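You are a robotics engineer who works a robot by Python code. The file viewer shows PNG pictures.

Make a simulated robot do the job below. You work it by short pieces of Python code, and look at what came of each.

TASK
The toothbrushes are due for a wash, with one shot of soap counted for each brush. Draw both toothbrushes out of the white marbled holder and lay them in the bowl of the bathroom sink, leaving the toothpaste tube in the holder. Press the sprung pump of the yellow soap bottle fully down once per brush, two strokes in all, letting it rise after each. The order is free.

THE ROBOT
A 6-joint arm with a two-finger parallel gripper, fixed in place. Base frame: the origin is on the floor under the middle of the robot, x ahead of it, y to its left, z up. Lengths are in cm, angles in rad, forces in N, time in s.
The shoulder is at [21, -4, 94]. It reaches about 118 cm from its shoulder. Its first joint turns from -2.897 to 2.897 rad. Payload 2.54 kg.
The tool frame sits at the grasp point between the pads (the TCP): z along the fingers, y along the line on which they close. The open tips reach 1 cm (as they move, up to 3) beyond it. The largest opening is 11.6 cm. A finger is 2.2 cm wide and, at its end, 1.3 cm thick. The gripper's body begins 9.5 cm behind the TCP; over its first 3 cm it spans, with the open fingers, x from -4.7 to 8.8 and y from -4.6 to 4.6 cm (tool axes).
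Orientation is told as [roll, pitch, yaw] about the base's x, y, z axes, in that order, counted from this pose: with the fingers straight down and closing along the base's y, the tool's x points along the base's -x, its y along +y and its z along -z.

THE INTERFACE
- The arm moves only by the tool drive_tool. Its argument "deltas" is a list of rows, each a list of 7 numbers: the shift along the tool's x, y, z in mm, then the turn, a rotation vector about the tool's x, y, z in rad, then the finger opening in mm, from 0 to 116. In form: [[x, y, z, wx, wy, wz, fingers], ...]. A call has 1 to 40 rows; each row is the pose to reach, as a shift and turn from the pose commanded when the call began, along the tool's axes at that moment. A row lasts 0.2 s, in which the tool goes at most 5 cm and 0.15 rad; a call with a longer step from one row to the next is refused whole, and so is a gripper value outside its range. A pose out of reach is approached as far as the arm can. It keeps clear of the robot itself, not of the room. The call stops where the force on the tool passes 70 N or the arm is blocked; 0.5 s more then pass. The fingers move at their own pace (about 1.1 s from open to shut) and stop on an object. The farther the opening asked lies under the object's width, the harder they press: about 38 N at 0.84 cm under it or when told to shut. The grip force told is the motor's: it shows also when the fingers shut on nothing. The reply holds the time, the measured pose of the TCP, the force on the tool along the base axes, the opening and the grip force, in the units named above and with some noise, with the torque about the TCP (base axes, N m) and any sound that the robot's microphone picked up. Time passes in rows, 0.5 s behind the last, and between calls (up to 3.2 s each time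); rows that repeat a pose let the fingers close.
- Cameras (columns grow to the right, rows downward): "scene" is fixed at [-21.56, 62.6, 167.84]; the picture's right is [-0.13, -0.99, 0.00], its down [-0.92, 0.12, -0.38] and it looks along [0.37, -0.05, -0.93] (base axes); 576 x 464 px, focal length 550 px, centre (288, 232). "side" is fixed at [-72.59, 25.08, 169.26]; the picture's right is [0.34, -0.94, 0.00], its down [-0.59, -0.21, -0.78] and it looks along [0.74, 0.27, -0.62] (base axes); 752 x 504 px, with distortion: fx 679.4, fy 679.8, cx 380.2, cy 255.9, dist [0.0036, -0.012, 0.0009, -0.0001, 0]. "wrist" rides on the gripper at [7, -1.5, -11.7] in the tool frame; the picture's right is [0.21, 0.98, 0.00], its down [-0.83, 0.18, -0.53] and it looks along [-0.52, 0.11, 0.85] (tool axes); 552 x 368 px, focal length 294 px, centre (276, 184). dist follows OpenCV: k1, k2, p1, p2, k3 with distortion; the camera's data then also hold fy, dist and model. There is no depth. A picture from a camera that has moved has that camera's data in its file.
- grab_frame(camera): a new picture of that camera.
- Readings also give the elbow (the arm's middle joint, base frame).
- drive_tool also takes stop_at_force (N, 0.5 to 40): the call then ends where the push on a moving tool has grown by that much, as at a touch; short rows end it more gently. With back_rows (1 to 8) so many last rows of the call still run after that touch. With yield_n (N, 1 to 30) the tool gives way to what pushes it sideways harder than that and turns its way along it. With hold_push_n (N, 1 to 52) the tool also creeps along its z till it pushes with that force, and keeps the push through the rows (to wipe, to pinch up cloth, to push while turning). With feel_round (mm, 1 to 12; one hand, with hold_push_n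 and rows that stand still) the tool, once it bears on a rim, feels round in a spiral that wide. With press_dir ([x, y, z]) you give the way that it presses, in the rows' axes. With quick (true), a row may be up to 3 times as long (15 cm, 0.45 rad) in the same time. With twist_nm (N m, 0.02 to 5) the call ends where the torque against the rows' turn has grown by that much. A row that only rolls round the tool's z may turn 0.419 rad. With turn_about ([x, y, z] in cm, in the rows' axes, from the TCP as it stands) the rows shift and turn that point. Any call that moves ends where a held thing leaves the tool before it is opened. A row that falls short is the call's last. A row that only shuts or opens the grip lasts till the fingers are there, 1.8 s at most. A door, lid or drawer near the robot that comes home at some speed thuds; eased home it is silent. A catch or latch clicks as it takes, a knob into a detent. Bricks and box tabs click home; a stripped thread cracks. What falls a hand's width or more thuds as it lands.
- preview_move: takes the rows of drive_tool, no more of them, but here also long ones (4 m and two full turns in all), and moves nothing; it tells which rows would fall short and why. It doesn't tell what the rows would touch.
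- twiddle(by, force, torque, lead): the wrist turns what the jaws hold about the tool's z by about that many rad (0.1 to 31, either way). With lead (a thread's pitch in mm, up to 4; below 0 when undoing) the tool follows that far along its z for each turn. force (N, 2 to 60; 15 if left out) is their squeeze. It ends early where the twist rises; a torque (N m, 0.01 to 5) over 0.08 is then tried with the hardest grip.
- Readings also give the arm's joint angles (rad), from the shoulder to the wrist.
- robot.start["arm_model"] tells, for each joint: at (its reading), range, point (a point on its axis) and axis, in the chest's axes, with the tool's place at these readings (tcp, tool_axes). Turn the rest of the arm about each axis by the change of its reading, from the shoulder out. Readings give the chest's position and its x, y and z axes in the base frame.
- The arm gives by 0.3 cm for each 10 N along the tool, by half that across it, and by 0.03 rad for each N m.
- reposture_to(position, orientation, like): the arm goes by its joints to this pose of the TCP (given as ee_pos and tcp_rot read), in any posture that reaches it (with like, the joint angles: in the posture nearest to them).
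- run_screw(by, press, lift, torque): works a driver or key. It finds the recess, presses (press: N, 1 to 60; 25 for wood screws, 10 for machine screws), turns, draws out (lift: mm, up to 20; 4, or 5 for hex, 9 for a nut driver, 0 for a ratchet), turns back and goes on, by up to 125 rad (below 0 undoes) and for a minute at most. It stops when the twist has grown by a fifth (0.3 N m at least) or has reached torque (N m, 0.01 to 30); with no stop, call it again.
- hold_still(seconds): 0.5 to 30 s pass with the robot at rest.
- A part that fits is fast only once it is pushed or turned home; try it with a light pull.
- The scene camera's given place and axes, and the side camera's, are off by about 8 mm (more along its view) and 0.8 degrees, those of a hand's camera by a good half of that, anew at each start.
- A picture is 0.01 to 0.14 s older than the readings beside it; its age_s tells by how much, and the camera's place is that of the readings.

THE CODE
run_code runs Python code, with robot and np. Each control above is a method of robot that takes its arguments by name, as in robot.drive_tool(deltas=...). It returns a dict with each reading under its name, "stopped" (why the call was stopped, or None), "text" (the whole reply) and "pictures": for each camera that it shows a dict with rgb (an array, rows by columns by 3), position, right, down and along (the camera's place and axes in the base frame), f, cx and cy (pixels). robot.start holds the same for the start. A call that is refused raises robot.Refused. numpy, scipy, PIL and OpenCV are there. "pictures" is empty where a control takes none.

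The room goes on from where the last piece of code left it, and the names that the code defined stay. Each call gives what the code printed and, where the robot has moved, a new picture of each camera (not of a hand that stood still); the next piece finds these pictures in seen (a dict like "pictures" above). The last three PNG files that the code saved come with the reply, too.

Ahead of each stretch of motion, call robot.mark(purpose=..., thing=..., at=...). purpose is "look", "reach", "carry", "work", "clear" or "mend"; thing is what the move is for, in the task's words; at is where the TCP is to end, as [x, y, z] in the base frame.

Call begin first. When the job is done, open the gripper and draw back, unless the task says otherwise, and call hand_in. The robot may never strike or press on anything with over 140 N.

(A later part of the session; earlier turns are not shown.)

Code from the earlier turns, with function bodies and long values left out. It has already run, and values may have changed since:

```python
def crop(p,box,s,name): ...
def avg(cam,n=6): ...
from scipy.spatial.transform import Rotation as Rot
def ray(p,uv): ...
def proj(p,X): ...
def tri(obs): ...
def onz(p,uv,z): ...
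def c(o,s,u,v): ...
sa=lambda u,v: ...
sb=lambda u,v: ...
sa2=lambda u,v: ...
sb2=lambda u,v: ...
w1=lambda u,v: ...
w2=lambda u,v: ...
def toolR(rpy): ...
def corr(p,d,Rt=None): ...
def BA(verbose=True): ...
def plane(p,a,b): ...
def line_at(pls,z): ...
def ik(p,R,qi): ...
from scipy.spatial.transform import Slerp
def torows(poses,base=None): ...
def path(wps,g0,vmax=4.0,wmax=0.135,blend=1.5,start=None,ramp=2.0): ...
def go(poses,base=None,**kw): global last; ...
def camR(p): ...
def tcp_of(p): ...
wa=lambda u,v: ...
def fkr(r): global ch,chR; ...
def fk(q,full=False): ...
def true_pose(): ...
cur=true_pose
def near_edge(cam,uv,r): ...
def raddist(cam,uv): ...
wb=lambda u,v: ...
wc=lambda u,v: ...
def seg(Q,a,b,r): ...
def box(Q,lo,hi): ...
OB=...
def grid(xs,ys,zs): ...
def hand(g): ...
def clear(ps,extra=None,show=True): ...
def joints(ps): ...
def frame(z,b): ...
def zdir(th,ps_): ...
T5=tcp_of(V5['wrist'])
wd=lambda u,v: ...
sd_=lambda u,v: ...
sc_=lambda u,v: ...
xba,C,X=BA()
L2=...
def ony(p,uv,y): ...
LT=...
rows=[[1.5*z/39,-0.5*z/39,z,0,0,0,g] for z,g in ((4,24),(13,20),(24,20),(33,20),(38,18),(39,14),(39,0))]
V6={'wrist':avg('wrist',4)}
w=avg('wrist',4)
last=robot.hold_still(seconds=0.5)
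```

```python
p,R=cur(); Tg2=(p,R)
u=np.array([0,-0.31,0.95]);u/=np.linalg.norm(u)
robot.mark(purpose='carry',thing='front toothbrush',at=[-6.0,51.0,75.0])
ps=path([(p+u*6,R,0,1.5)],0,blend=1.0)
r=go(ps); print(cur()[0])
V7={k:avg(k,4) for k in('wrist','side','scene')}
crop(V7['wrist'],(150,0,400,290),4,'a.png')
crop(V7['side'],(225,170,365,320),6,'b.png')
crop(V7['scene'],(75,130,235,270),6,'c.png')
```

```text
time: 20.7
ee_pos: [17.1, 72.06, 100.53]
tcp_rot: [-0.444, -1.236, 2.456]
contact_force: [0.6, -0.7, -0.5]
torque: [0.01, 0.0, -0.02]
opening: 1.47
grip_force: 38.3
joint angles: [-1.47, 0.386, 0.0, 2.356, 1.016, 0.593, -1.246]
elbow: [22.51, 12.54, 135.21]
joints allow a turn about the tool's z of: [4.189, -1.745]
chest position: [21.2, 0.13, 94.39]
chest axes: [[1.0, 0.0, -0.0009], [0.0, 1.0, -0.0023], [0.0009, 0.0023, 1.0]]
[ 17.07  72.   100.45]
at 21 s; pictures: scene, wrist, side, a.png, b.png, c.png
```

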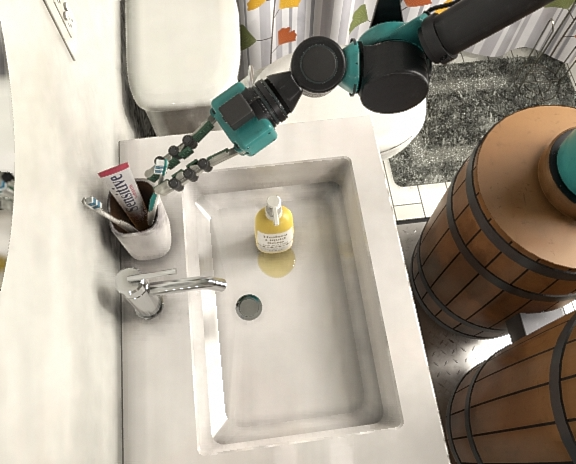

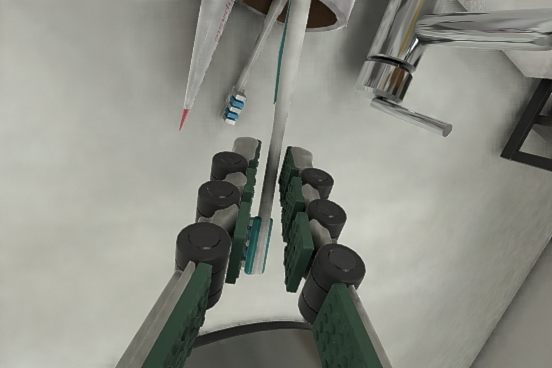

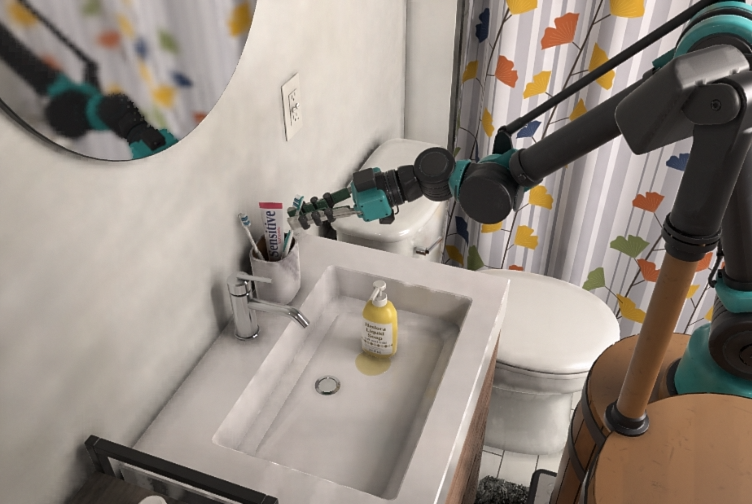

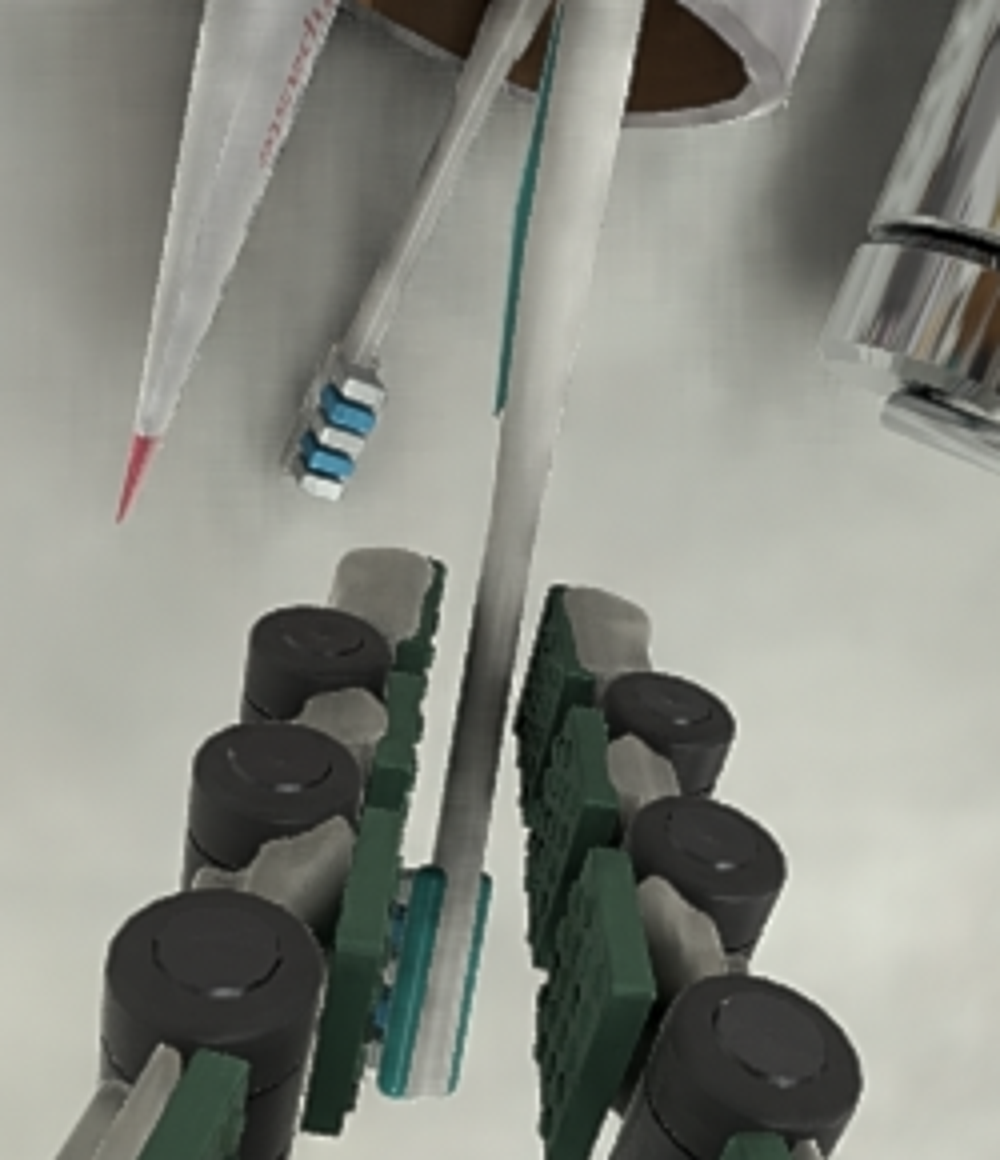

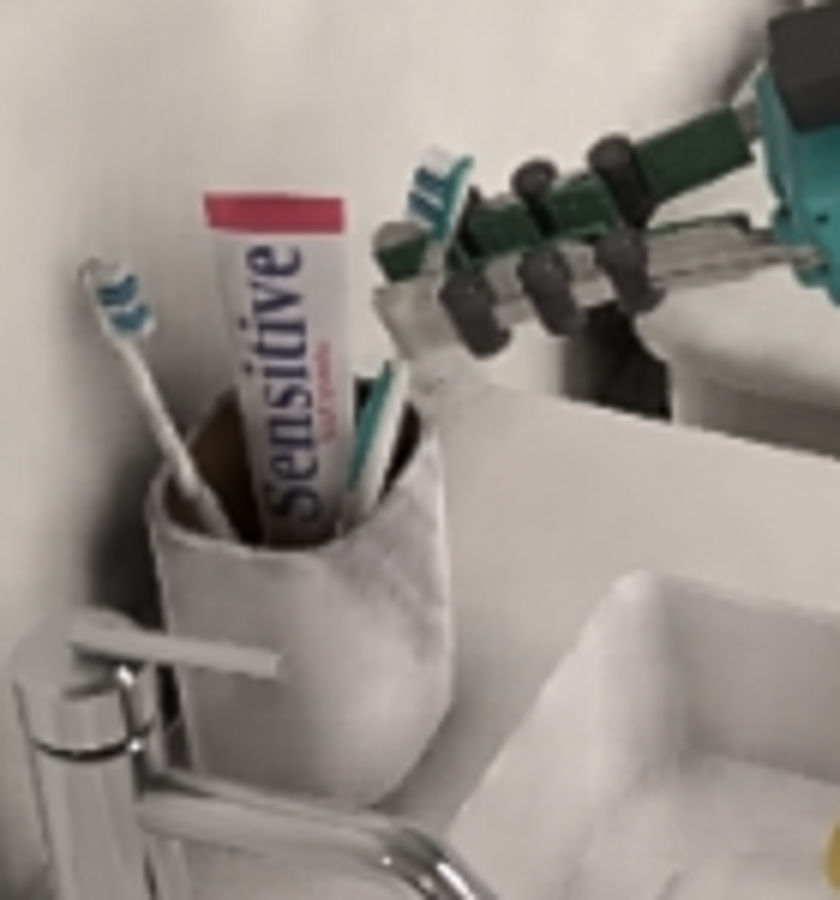

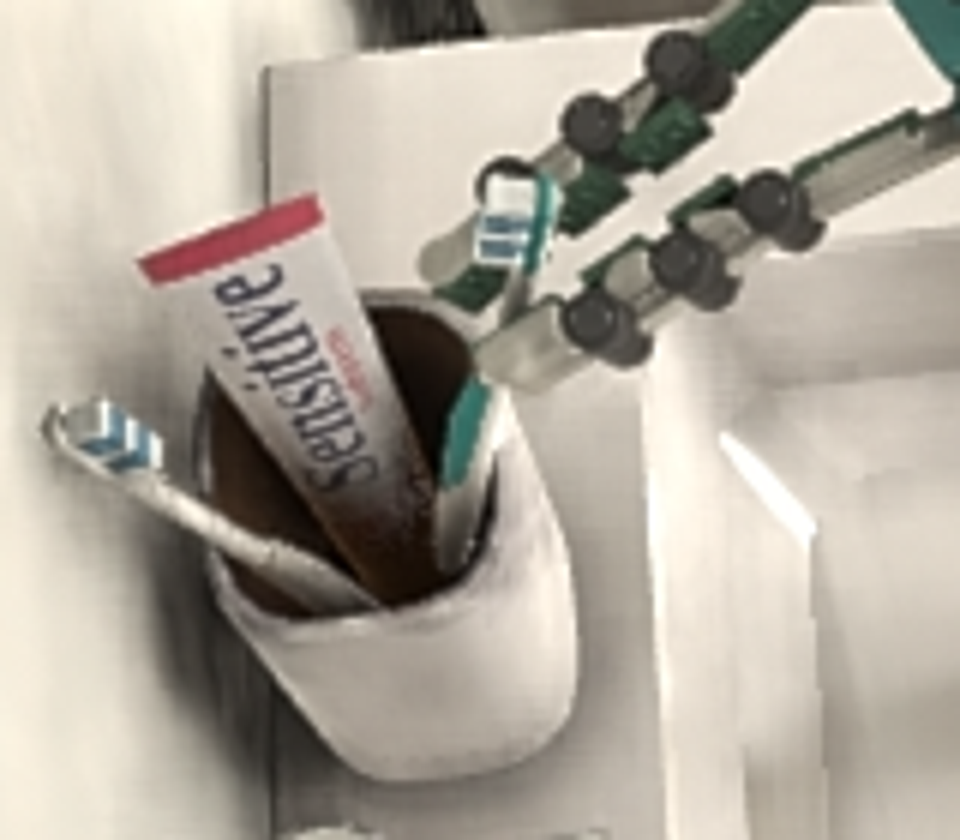

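```python
p,R=cur()
gt=Tg2[1].T@(line_at(L2,94.3)-Tg2[0]); bt=Tg2[1].T@(line_at(L2,84.3)-line_at(L2,94.3)); bt/=np.linalg.norm(bt); print(gt,bt)
for s in (10,12,13,14,15): E=p+R@(gt+bt*s); print(s,E,(proj(C['scene'],E)-(75,130))*6)
def layR(bt,az,slope):
    az=np.radians(az);sl=np.radians(slope)
    bw=np.array([np.cos(az)*np.cos(sl),np.sin(az)*np.cos(sl),-np.sin(sl)]); yw=np.array([np.sin(az),-np.cos(az),0])
    return Rot.align_vectors([bw,yw],[bt,[0,1,0]],weights=[100,1])[0].as_matrix()
Rl=layR(bt,-3,4); print(Rl)
GL2=np.array([-5.0,52.0,73.4]); lay2=GL2-Rl@gt; print(lay2)
sl=Slerp([0,1],Rot.from_matrix([R,Rl]))
ps=path([(p+u*8,R,0,2.0),([9,61,105],sl(0.35).as_matrix(),0),([-3.5,53,89],sl(0.92).as_matrix(),0),(lay2+[0,0,7],Rl,0,3.0),(lay2+[0,0,2],Rl,0,2.0)],0)
BR=np.array([gt+bt*s for s in np.linspace(-5,14.5,14)])
clear(ps); clear(ps[6:],BR); joints(ps)
print([ (pp+RR@BR[-1]).round(1).tolist() for pp,RR,g in ps])
print(robot.preview_move(deltas=torows(ps))['text'])
```

```text
[ 0.02 -0.02  1.53] [ 0.82 -0.02  0.58]
10 [16.48 76.73 90.57] [446.82 490.85]
12 [16.48 77.41 88.69] [436.08 524.57]
13 [16.48 77.75 87.75] [430.86 540.94]
14 [16.48 78.08 86.81] [425.75 556.99]
15 [16.47 78.42 85.87] [420.73 572.74]
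[[ 0.85 -0.07  0.52]
 [-0.06 -1.   -0.04]
 [ 0.52  0.   -0.86]]
[-5.81 52.04 74.7 ]
{'pump': (7.5, 0), 'tap': (9.7, 15), 'holder': (8.1, 0), 'tube': (3.9, 0), 'wall': (9.5, 0), 'counter': (3.2, 25), 'floor': (2.1, 25)}
{'pump': (-0.8, 7), 'tap': (9.8, 7), 'holder': (3.8, 0), 'tube': (5.9, 0), 'wall': (12.1, 0), 'counter': (7.3, 16), 'floor': (2.3, 19)}
[ 17.07  71.94 100.63] 0 [-1.47  0.37  2.34  1.02  0.6  -1.24] 0.0
[ 17.07  71.65 101.52] 0 [-1.47  0.35  2.32  1.02  0.6  -1.25] 0.0
[ 17.07  71.12 103.16] 0 [-1.47  0.32  2.28  1.02  0.6  -1.25] 0.0
[ 17.07  70.51 105.01] 0 [-1.47  0.28  2.24  1.02  0.6  -1.25] 0.0
[ 16.96  69.83 106.69] 0 [-1.47  0.24  2.19  1.01  0.6  -1.24] 0.0
[ 16.28  68.78 107.49] 0 [-1.48  0.2   2.14  0.93  0.62 -1.21] 0.0
[ 14.95  67.28 107.25] 0 [-1.5   0.16  2.1   0.79  0.67 -1.15] 0.0
[ 13.4   65.64 106.67] 0 [-1.54  0.13  2.05  0.64  0.72 -1.08] 0.0
[ 11.84  64.   106.08] 0 [-1.59  0.11  2.01  0.49  0.78 -1.02] 0.0
[ 10.28  62.38 105.43] 0 [-1.64  0.1   1.97  0.35  0.85 -0.96] 0.0
[  8.75  60.98 104.38] 0 [-1.69  0.1   1.95  0.23  0.93 -0.91] 0.0
[  7.25  59.89 102.76] 0 [-1.74  0.13  1.95  0.12  1.01 -0.88] 0.0
[  5.77  58.93 100.87] 0 [-1.8   0.16  1.96  0.03  1.11 -0.85] 0.0
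[ 4.29 57.99 98.97] 0 [-1.85  0.2   1.98 -0.05  1.2  -0.84] 0.0
[ 2.81 57.04 97.07] 0 [-1.91  0.25  2.   -0.13  1.31 -0.83] 0.0
[ 1.33 56.09 95.18] 0 [-1.96  0.31  2.02 -0.19  1.41 -0.84] 0.0
[-0.16 55.14 93.28] 0 [-2.01  0.37  2.05 -0.25  1.52 -0.85] 0.0
[-1.64 54.19 91.38] 0 [-2.06  0.44  2.09 -0.31  1.63 -0.88] 0.0
[-3.01 53.35 89.33] 0 [-2.11  0.51  2.12 -0.36  1.73 -0.91] 0.0
[-4.12 52.76 86.9 ] 0 [-2.14  0.58  2.17 -0.39  1.8  -0.93] 0.0
[-5.   52.38 84.2 ] 0 [-2.16  0.64  2.22 -0.42  1.86 -0.95] 0.0
[-5.59 52.13 81.69] 0 [-2.17  0.7   2.26 -0.43  1.89 -0.96] 0.0
[-5.8  52.04 79.55] 0 [-2.18  0.73  2.3  -0.44  1.9  -0.97] 0.0
[-5.81 52.04 77.82] 0 [-2.18  0.76  2.33 -0.44  1.9  -0.97] 0.0
[-5.81 52.04 76.88] 0 [-2.18  0.78  2.35 -0.44  1.9  -0.97] 0.0
[-5.81 52.04 76.7 ] 0 [-2.18  0.78  2.36 -0.44  1.9  -0.97] 0.0
[[16.5, 78.2, 86.5], [16.5, 77.9, 87.4], [16.5, 77.4, 89.0], [16.5, 76.8, 90.9], [16.4, 76.0, 92.5], [16.3, 74.5, 93.1], [16.0, 72.1, 92.6], [15.7, 69.4, 91.9], [15.5, 66.8, 91.3], [15.3, 64.2, 91.0], [15.2, 62.0, 90.4], [15.0, 60.2, 89.4], [14.8, 58.6, 88.4], [14.6, 57.1, 87.5], [14.2, 55.8, 86.8], [13.8, 54.6, 86.2], [13.2, 53.6, 85.7], [12.5, 52.7, 85.2], [11.6, 52.0, 84.6], [10.8, 51.6, 83.2], [10.1, 51.4, 81.2], [9.6, 51.3, 79.2], [9.5, 51.2, 77.2], [9.4, 51.2, 75.5], [9.4, 51.2, 74.6], [9.4, 51.2, 74.4]]
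every row is in reach
at 21 s; pictures: scene, wrist, side
```

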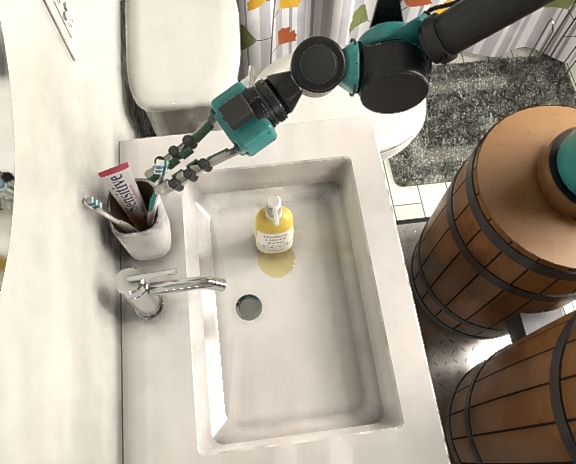

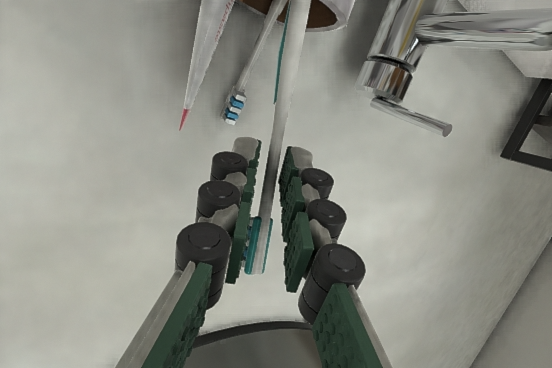

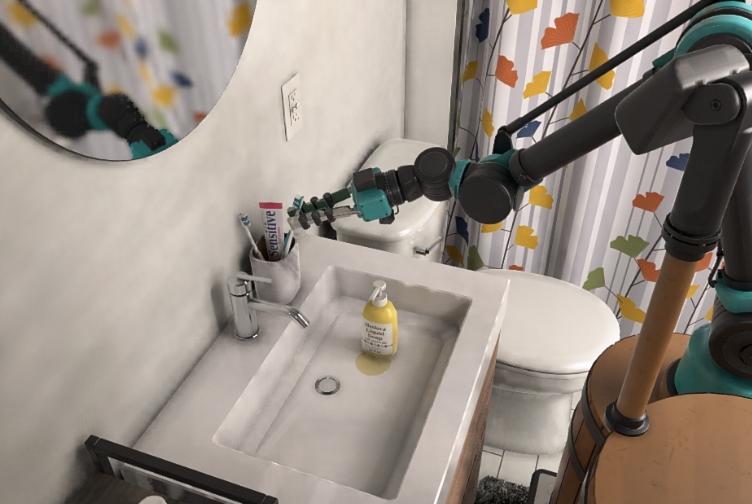

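```python
BR=np.array([gt+bt*s for s in np.linspace(-5,15,21)])
Rl=layR(bt,-3,5); GL2=np.array([-4.5,52.0,73.5]); lay2=GL2-Rl@gt
sl=Slerp([0,1],Rot.from_matrix([R,Rl]))
ps=path([(p+u*8.8,R,0,2.0),([3.5,61,106],sl(0.38).as_matrix(),0),([-5.5,53,91],sl(0.88).as_matrix(),0),(lay2+[0,0,7],Rl,0,3.5),(lay2+[0,0,2],Rl,0,2.0)],0)
clear(ps+[(lay2,Rl,30)]); clear(ps[6:],BR); joints(ps)
print([ (pp+RR@BR[-1]).round(1).tolist() for pp,RR,g in ps])
print(robot.preview_move(deltas=torows(ps+[(lay2,Rl,0)]))['text'])
```

```text
{'pump': (7.5, 0), 'tap': (10.3, 0), 'holder': (8.1, 0), 'tube': (3.9, 0), 'wall': (9.5, 0), 'counter': (2.9, 26), 'floor': (0.3, 26)}
{'pump': (2.3, 7), 'tap': (7.0, 4), 'holder': (3.2, 0), 'tube': (5.3, 0), 'wall': (10.9, 0), 'counter': (7.7, 15), 'floor': (2.1, 19)}
[ 17.07  71.94 100.62] 0 [-1.47  0.37  2.34  1.02  0.6  -1.24] 0.0
[ 17.07  71.66 101.5 ] 0 [-1.47  0.36  2.32  1.02  0.6  -1.25] 0.0
[ 17.07  71.13 103.12] 0 [-1.47  0.32  2.28  1.02  0.6  -1.25] 0.0
[ 17.07  70.53 104.95] 0 [-1.47  0.28  2.24  1.02  0.6  -1.25] 0.0
[ 17.04  69.92 106.76] 0 [-1.46  0.24  2.19  1.02  0.6  -1.25] 0.0
[ 16.47  69.11 108.05] 0 [-1.47  0.2   2.15  0.97  0.61 -1.23] 0.0
[ 14.83  67.92 108.3 ] 0 [-1.5   0.17  2.1   0.85  0.63 -1.16] 0.0
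[ 12.49  66.48 107.87] 0 [-1.55  0.14  2.05  0.68  0.68 -1.07] 0.0
[ 10.08  65.01 107.37] 0 [-1.61  0.12  2.    0.52  0.73 -0.99] 0.0
[  7.67  63.54 106.87] 0 [-1.68  0.11  1.96  0.37  0.79 -0.91] 0.0
[  5.32  62.09 106.28] 0 [-1.74  0.11  1.92  0.23  0.87 -0.84] 0.0
[  3.38  60.78 105.18] 0 [-1.8   0.13  1.9   0.13  0.96 -0.8 ] 0.0
[  1.96  59.63 103.42] 0 [-1.85  0.16  1.91  0.04  1.05 -0.78] 0.0
[  0.74  58.55 101.4 ] 0 [-1.9   0.2   1.93 -0.04  1.15 -0.77] 0.0
[-0.48 57.47 99.37] 0 [-1.95  0.24  1.95 -0.1   1.26 -0.77] 0.0
[-1.69 56.38 97.35] 0 [-1.99  0.3   1.97 -0.17  1.37 -0.78] 0.0
[-2.91 55.3  95.32] 0 [-2.04  0.35  2.   -0.22  1.47 -0.8 ] 0.0
[-4.11 54.23 93.28] 0 [-2.08  0.42  2.04 -0.27  1.58 -0.82] 0.0
[-5.03 53.31 90.95] 0 [-2.12  0.48  2.08 -0.32  1.68 -0.85] 0.0
[-5.39 52.72 88.04] 0 [-2.14  0.55  2.14 -0.36  1.76 -0.89] 0.0
[-5.35 52.35 84.77] 0 [-2.16  0.62  2.2  -0.39  1.83 -0.93] 0.0
[-5.3  52.12 81.88] 0 [-2.16  0.68  2.26 -0.42  1.87 -0.96] 0.0
[-5.28 52.04 79.63] 0 [-2.17  0.72  2.31 -0.43  1.89 -0.97] 0.0
[-5.28 52.04 77.91] 0 [-2.17  0.75  2.34 -0.43  1.89 -0.97] 0.0
[-5.28 52.04 76.99] 0 [-2.17  0.76  2.35 -0.43  1.89 -0.97] 0.0
[-5.28 52.04 76.81] 0 [-2.17  0.77  2.36 -0.43  1.89 -0.97] 0.0
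[[16.5, 78.4, 86.0], [16.5, 78.1, 86.9], [16.5, 77.6, 88.5], [16.5, 77.0, 90.4], [16.5, 76.3, 92.2], [16.2, 75.3, 93.3], [15.4, 73.3, 93.3], [14.3, 70.8, 92.6], [13.2, 68.3, 92.1], [12.2, 65.9, 91.8], [11.3, 63.5, 91.6], [10.7, 61.4, 91.0], [10.6, 59.6, 90.0], [10.7, 57.9, 89.0], [10.7, 56.4, 88.0], [10.6, 55.0, 87.3], [10.4, 53.8, 86.6], [10.0, 52.7, 86.1], [9.7, 51.9, 85.1], [9.8, 51.4, 83.4], [10.1, 51.3, 81.2], [10.4, 51.2, 79.0], [10.4, 51.2, 77.0], [10.4, 51.2, 75.3], [10.4, 51.2, 74.4], [10.4, 51.2, 74.2]]
every row is in reach
at 21 s; pictures: scene, wrist, side
```

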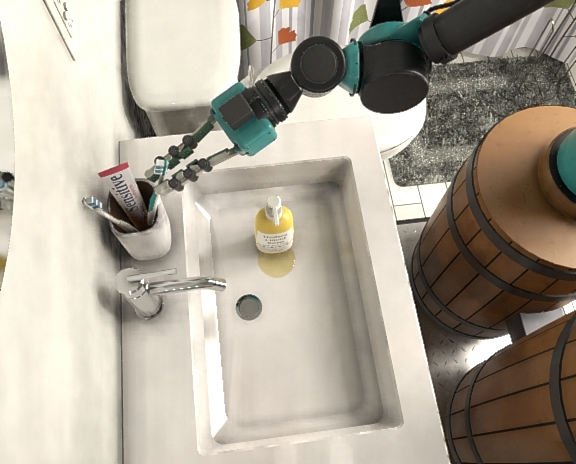

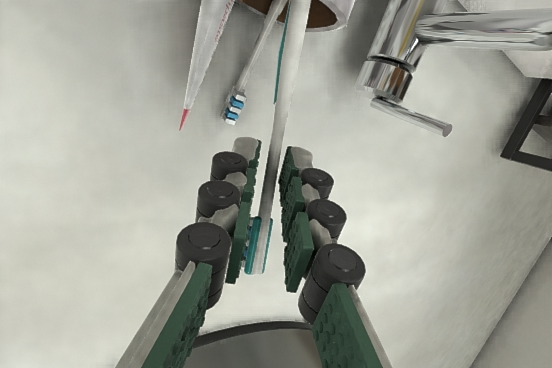

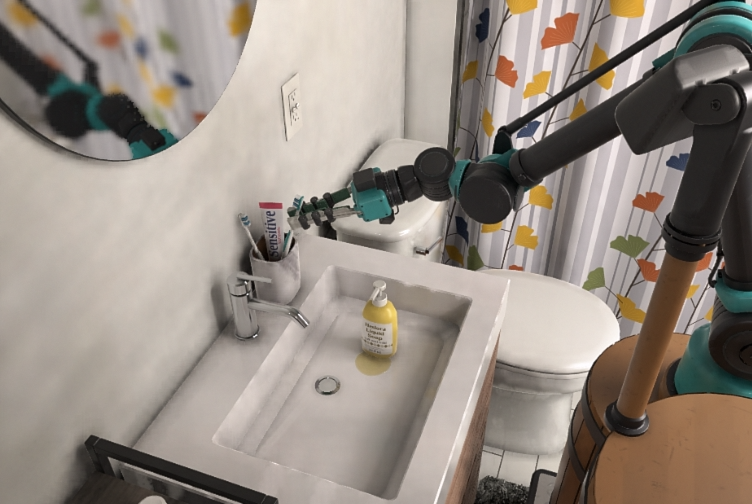

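```python
GL2=np.array([-5.2,52.0,73.5]); lay2=GL2-Rl@gt
ps=path([(p+u*9.2,R,0,2.0),([2.5,61,108],sl(0.38).as_matrix(),0),([-5.8,53,94],sl(0.88).as_matrix(),0),(lay2+[0,0,7],Rl,0,3.5),(lay2+[0,0,2.2],Rl,0,2.0)],0)
clear(ps+[(lay2,Rl,30)]); clear(ps[6:],BR)
assert min(OB['pump'](pp+BR@RR.T).min() for pp,RR,g in ps)>3.2
robot.mark(purpose='carry',thing='front toothbrush',at=lay2.tolist())
r=go(ps); print(cur()[0])
V8={k:avg(k,6) for k in('wrist','side','scene')}
crop(V8['side'],(240,300,460,480),5,'b.png')
crop(V8['scene'],(220,220,420,440),5,'c.png')
```

```text
{'pump': (7.5, 0), 'tap': (10.3, 0), 'holder': (8.1, 0), 'tube': (3.9, 0), 'wall': (9.5, 0), 'counter': (2.2, 27), 'floor': (0.3, 27)}
{'pump': (3.2, 9), 'tap': (7.4, 4), 'holder': (3.5, 0), 'tube': (5.0, 0), 'wall': (10.5, 0), 'counter': (7.1, 17), 'floor': (2.3, 20)}
time: 26.4
ee_pos: [-6.0, 52.05, 76.89]
tcp_rot: [-0.004, 0.524, 3.071]
contact_force: [-0.3, -0.3, -0.8]
torque: [-0.02, -0.02, 0.0]
opening: 1.47
grip_force: 38.0
joint angles: [-2.176, 0.773, 0.0, 2.363, -0.426, 1.883, -0.963]
elbow: [3.17, 21.53, 125.84]
joints allow a turn about the tool's z of: [3.84, -1.92]
chest position: [21.02, 0.39, 94.47]
chest axes: [[1.0, 0.0, -0.0003], [0.0, 1.0, -0.0026], [0.0003, 0.0026, 1.0]]
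[-5.95 51.93 76.99]
at 26 s; pictures: scene, wrist, side, b.png, c.png
```

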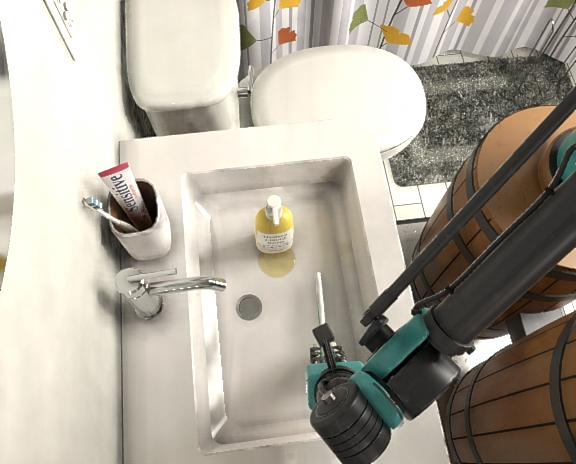

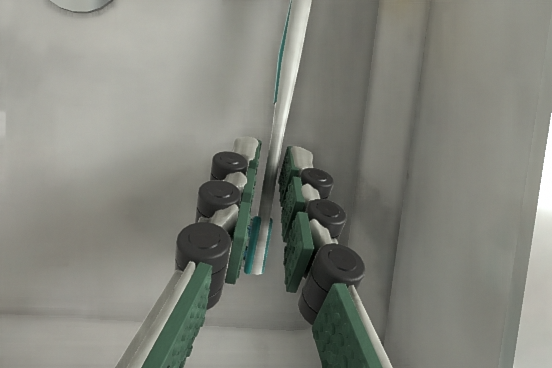

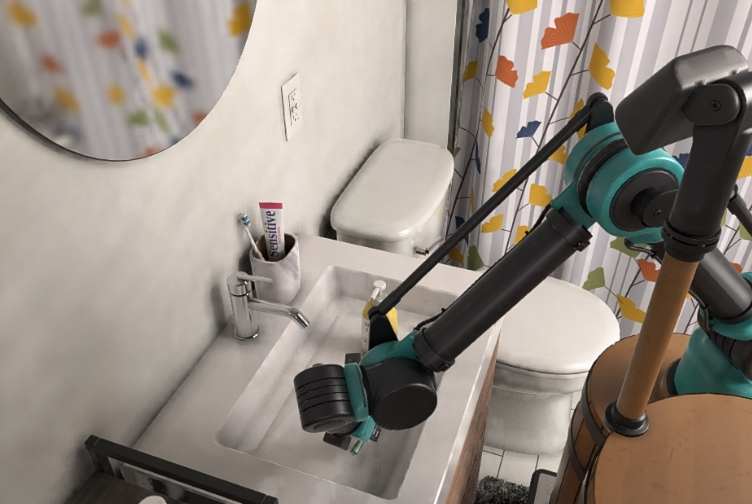

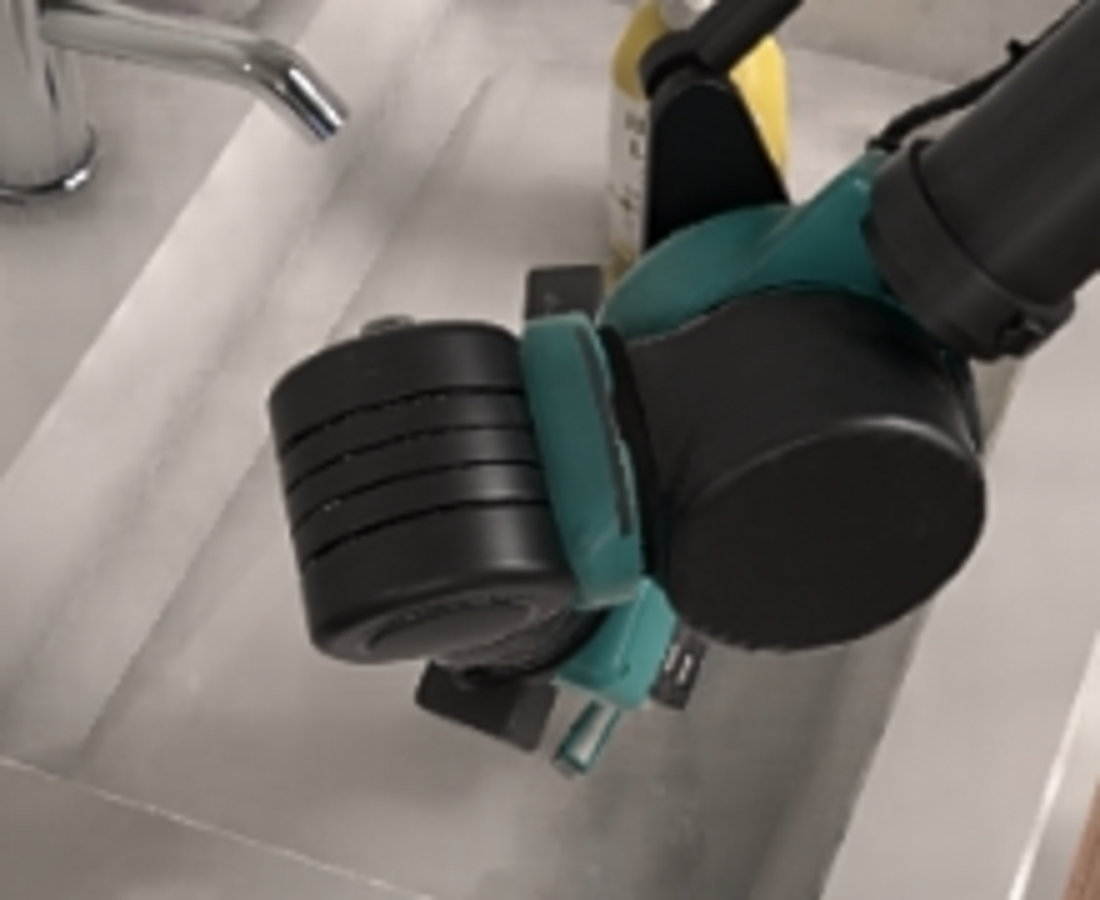

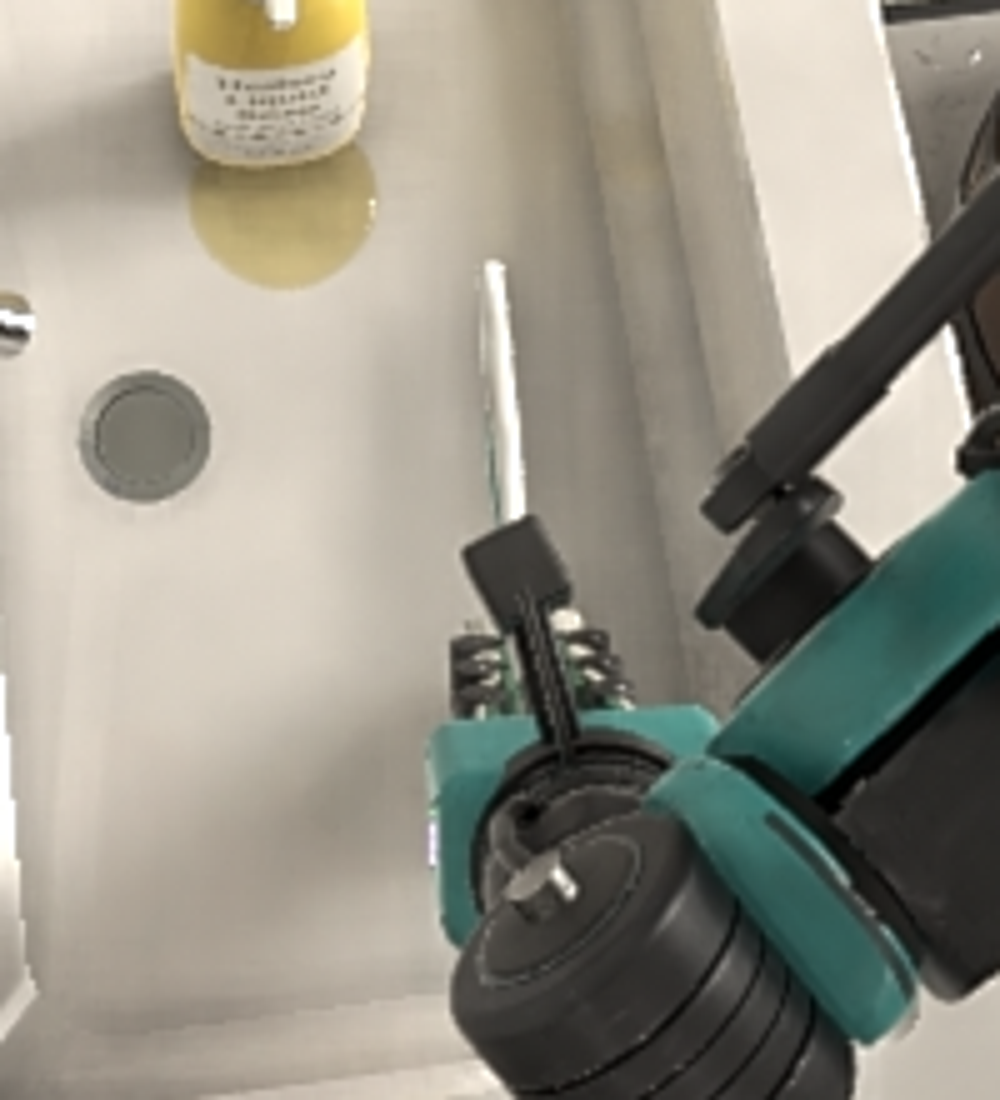

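```python
p,R=cur()
ps=[(p-np.array([0,0,d]),R,0) for d in (0.5,1.0,1.4,1.7,1.95,2.2,2.45,2.7,2.95,3.2)]
r=go(ps,stop_at_force=3); print(cur()[0])
crop(avg('wrist',3),(150,0,400,290),3,'a.png')
# the back brush, seen anew
crop(V8['scene'],(75,155,185,265),9,'b.png')
crop(V8['side'],(225,195,315,310),9,'c.png')
```

```text
time: 28.6
ee_pos: [-5.87, 51.97, 74.59]
tcp_rot: [-0.004, 0.524, 3.071]
contact_force: [0.4, 0.7, 2.4]
torque: [0.01, -0.01, -0.01]
opening: 1.47
grip_force: 38.5
joint angles: [-2.176, 0.812, 0.0, 2.405, -0.428, 1.883, -0.963]
elbow: [2.62, 22.5, 124.78]
joints allow a turn about the tool's z of: [3.84, -1.92]
chest position: [21.02, 0.39, 94.47]
chest axes: [[1.0, 0.0, -0.0003], [0.0, 1.0, -0.0025], [0.0003, 0.0025, 1.0]]
stopped in row 8: the force on the tool changed by as much as was asked; the commanded pose now lies on the row's line, as far along as the tool got
[-5.96 52.03 74.68]
at 29 s; pictures: scene, wrist, side, a.png, b.png, c.png
```

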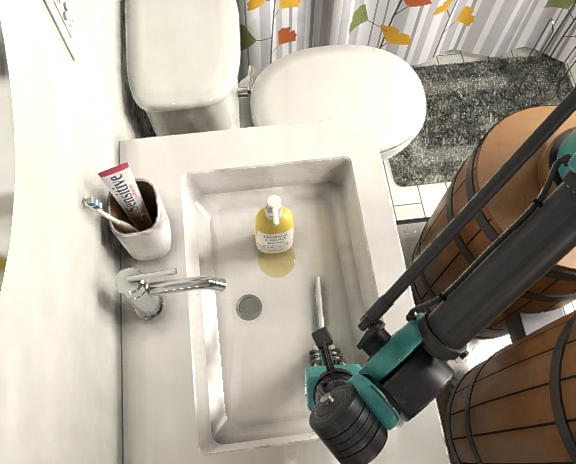

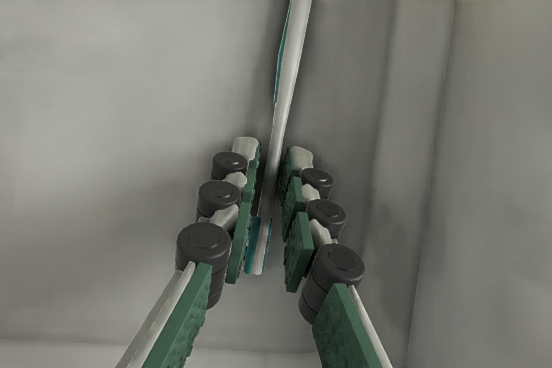

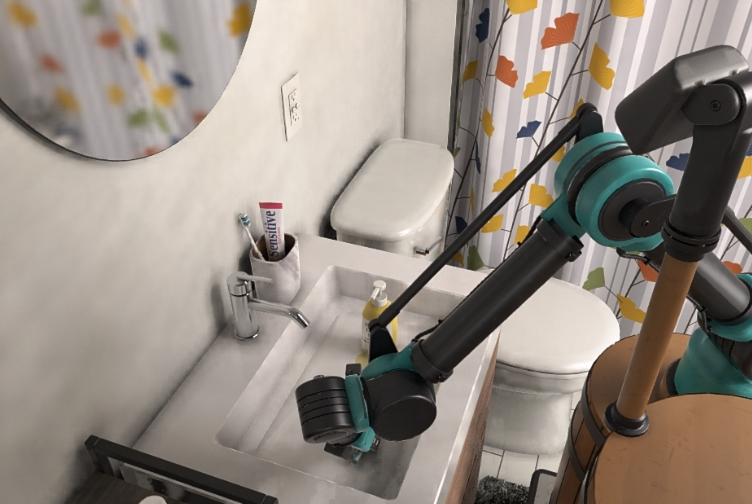

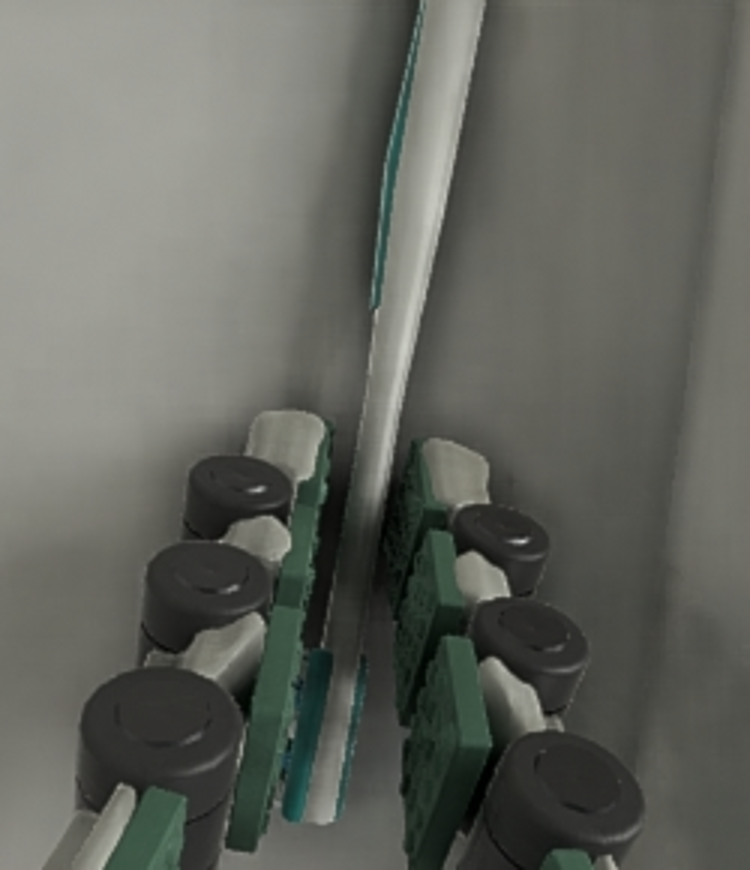

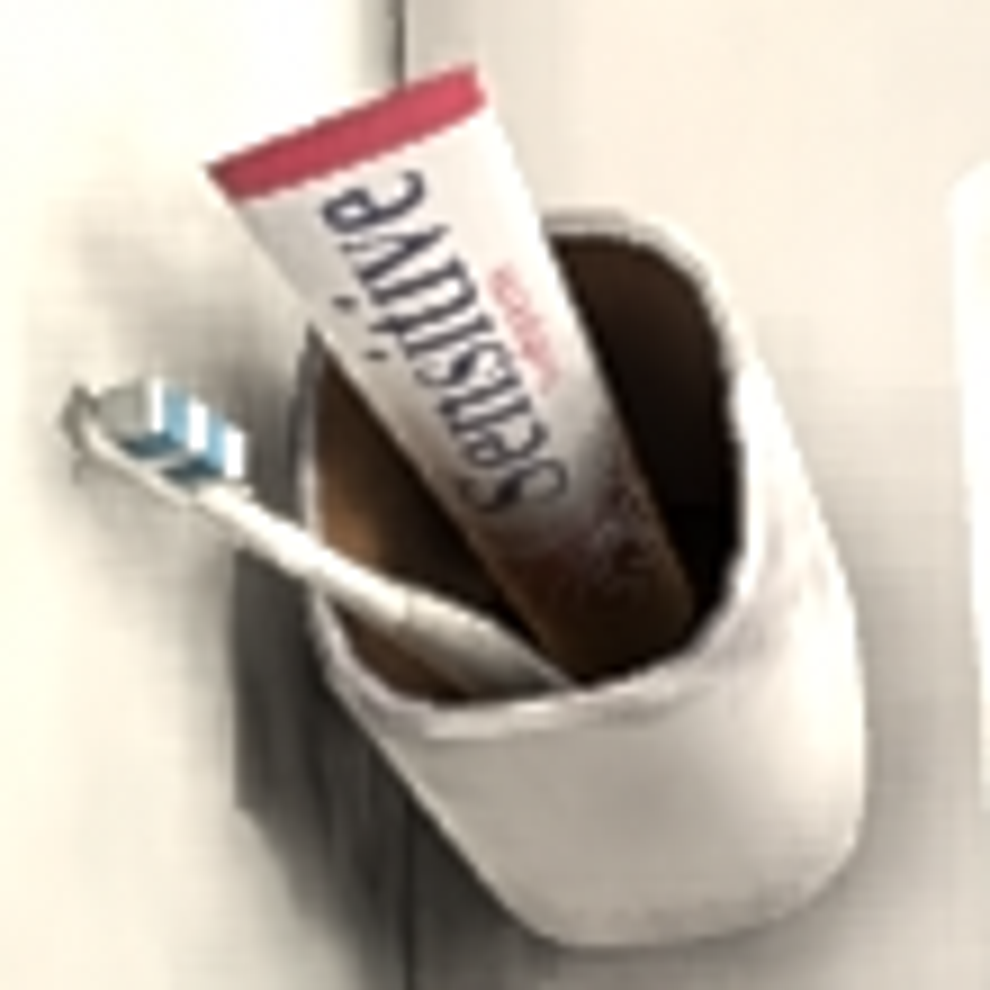

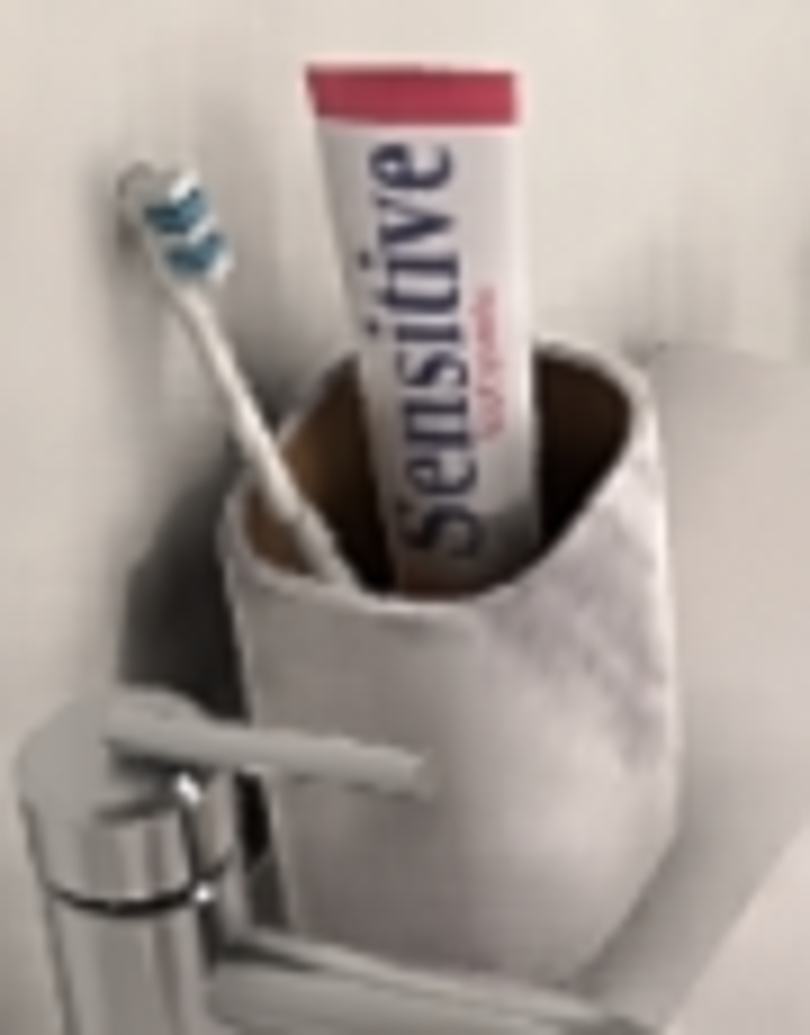

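```python
T7=tcp_of(V7['wrist']); W7=corr(V7['wrist'],xba[12:18],T7[1])
s9=lambda u,v:c((75,155),9,u,v); d9=lambda u,v:c((225,195),9,u,v); w7=lambda u,v:c((150,0),4,u,v)
L1=[plane(C['scene'],s9(215,500),s9(405,612)),plane(C['side'],d9(188,300),d9(295,515)),plane(W7,w7(363,350),w7(478,95))]
for z in (98.8,97,95,93,91,88,82): print(z,line_at(L1,z),line_at(L1[1:],z),line_at(L1[::2],z))
print('neck',tri([(C['scene'],s9(203,493)),(C['side'],d9(182,288)),(W7,w7(358,360))]))
print('step',tri([(C['scene'],s9(408,613)),(C['side'],d9(295,517)),(W7,w7(480,92))]))
print('tip',tri([(C['scene'],s9(78,410)),(C['side'],d9(130,180)),(W7,w7(305,478))]))
print('tube',tri([(C['scene'],s9(204,165)),(C['side'],d9(305,66))]),tri([(C['scene'],s9(475,63)),(C['side'],d9(518,74)),(W7,w7(118,522))]))
print('rim',[onz(C['scene'],s9(*uv),91.0) for uv in [(322,665),(400,735),(600,715),(720,640),(755,450),(700,250),(310,330),(300,500)]])
b1=line_at(L1,85)-line_at(L1,95); b1/=np.linalg.norm(b1); G1=line_at(L1,94.2); print(b1,G1)
def hand(g):
    h=g/20; ls=np.linspace
    return np.vstack([grid((-1.1,0,1.1),(-h-1.3,-h,h,h+1.3),ls(0.5,2.7,4)),grid((-1.3,0,1.3),(-h-1.9,-h,h,h+1.9),ls(-5,0.5,7)),
      grid((-1.2,1.2),(-3.2,-1.5,1.5,3.2),ls(-9.5,-5,5)),grid(ls(-3,3,5),ls(-4.6,4.6,7),ls(-16,-9.5,5)),grid((-4.7,),(-2.5,0,2.5),ls(-16,-10,4)),
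      grid((6,7.5,9.3),(-3.1,-1.4,0.3),(-16,-13.5,-11.3)),grid(ls(-4.5,4.5,4),ls(-4.5,4.5,4),ls(-29,-16,5))])
for th in (45,55):
  for psi in (0,-10,-20,-30):
    Rg=frame(zdir(th,psi),b1); print(th,psi,np.degrees(np.arccos(b1@Rg[:,2]))); clear([(G1-Rg[:,2]*d,Rg,24) for d in (1.7,3,5,7)]); joints([(G1-Rg[:,2]*1.7,Rg,24)])
```

```text
98.8 [15.05 83.99 98.8 ] [15.04 84.   98.8 ] [15.05 83.98 98.8 ]
97 [15.08 83.38 97.  ] [15.07 83.38 97.  ] [15.08 83.37 97.  ]
95 [15.1  82.69 95.  ] [15.11 82.69 95.  ] [15.1 82.7 95. ]
93 [15.13 82.01 93.  ] [15.14 82.   93.  ] [15.13 82.03 93.  ]
91 [15.16 81.33 91.  ] [15.17 81.31 91.  ] [15.15 81.35 91.  ]
88 [15.2 80.3 88. ] [15.22 80.28 88.  ] [15.19 80.34 88.  ]
82 [15.29 78.25 82.  ] [15.32 78.21 82.  ] [15.27 78.32 82.  ]
neck (array([14.97, 82.96, 96.45]), [array([-1.3, -1.2]), array([ 0.4, -0.1]), array([ 3.4, -0.7])])
step (array([14.91, 81.09, 91.49]), [array([-1.3, -1.2]), array([-0.2, -1.8]), array([ 8.2, -3.9])])
tip (array([15.06, 83.91, 98.95]), [array([-0.1,  0.3]), array([ 0.2, -0.7]), array([ 1. , -0.9])])
tube (array([18.63, 81.78, 99.8 ]), [array([0. , 0.1]), array([0., 0.])]) (array([19.98, 77.64, 99.76]), [array([0.1, 0. ]), array([-0. , -0.3]), array([ 0.7, -0.6])])
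rim [array([14.13, 82.44, 91.  ]), array([12.71, 81.17, 91.  ]), array([12.67, 77.9 , 91.  ]), array([13.79, 75.89, 91.  ]), array([17.24, 75.18, 91.  ]), array([21.19, 75.98, 91.  ]), array([20.43, 82.62, 91.  ]), array([17.22, 82.79, 91.  ])]
[ 0.01 -0.32 -0.95] [15.12 82.42 94.2 ]
45 0 63.85744377215297
{'pump': (10.8, 0), 'tap': (4.7, 0), 'holder': (1.7, 0), 'tube': (-0.4, 0), 'wall': (0.3, 0), 'counter': (12.3, 0), 'floor': (20.6, 0)}
[15.12 81.22 95.4 ] 24 [-1.66  0.55  2.07 -0.09  0.79  0.11] 0.0
45 -10 63.53071488371708
{'pump': (10.8, 0), 'tap': (4.5, 1), 'holder': (1.7, 0), 'tube': (-0.2, 0), 'wall': (0.0, 0), 'counter': (12.2, 0), 'floor': (20.5, 0)}
[14.91 81.24 95.4 ] 24 [-1.7   0.57  2.06 -0.29  0.83  0.35] 0.0
45 -20 62.76653104038861
{'pump': (10.9, 0), 'tap': (4.1, 0), 'holder': (1.5, 0), 'tube': (0.1, 0), 'wall': (-0.3, 0), 'counter': (12.1, 0), 'floor': (20.4, 0)}
[14.7  81.29 95.4 ] 24 [-1.75  0.59  2.05 -0.47  0.91  0.55] 0.0
45 -30 61.57925333555357
{'pump': (11.4, 0), 'tap': (3.8, 2), 'holder': (1.4, 0), 'tube': (-0.1, 0), 'wall': (-0.5, 0), 'counter': (12.0, 0), 'floor': (20.3, 0)}
[14.51 81.38 95.4 ] 24 [-1.78  0.63  2.02 -0.59  1.02  0.71] 0.0
55 0 73.85641387278798
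{'pump': (8.2, 1), 'tap': (4.7, 1), 'holder': (1.7, 0), 'tube': (-0.5, 0), 'wall': (0.3, 0), 'counter': (12.3, 0), 'floor': (20.6, 0)}
[15.12 81.03 95.18] 24 [-1.66  0.54  2.19 -0.13  0.62  0.14] 0.0
55 -10 73.50286397944382
{'pump': (8.2, 1), 'tap': (4.2, 0), 'holder': (1.6, 0), 'tube': (-0.2, 0), 'wall': (0.0, 0), 'counter': (12.2, 0), 'floor': (20.5, 0)}
[14.87 81.05 95.18] 24 [-1.72  0.55  2.18 -0.42  0.68  0.45] 0.0
55 -20 72.67734622997952
{'pump': (8.5, 2), 'tap': (3.0, 0), 'holder': (1.5, 0), 'tube': (0.1, 0), 'wall': (-0.3, 0), 'counter': (12.1, 0), 'floor': (20.4, 0)}
[14.64 81.11 95.18] 24 [-1.77  0.58  2.15 -0.64  0.79  0.69] 0.0
55 -30 71.39866453096671
{'pump': (9.3, 0), 'tap': (2.3, 0), 'holder': (1.4, 0), 'tube': (-0.1, 0), 'wall': (-0.6, 0), 'counter': (12.0, 0), 'floor': (20.3, 0)}
[14.42 81.21 95.18] 24 [-1.81  0.63  2.12 -0.78  0.94  0.85] 0.0
at 29 s; pictures: none, as the robot has not moved
```

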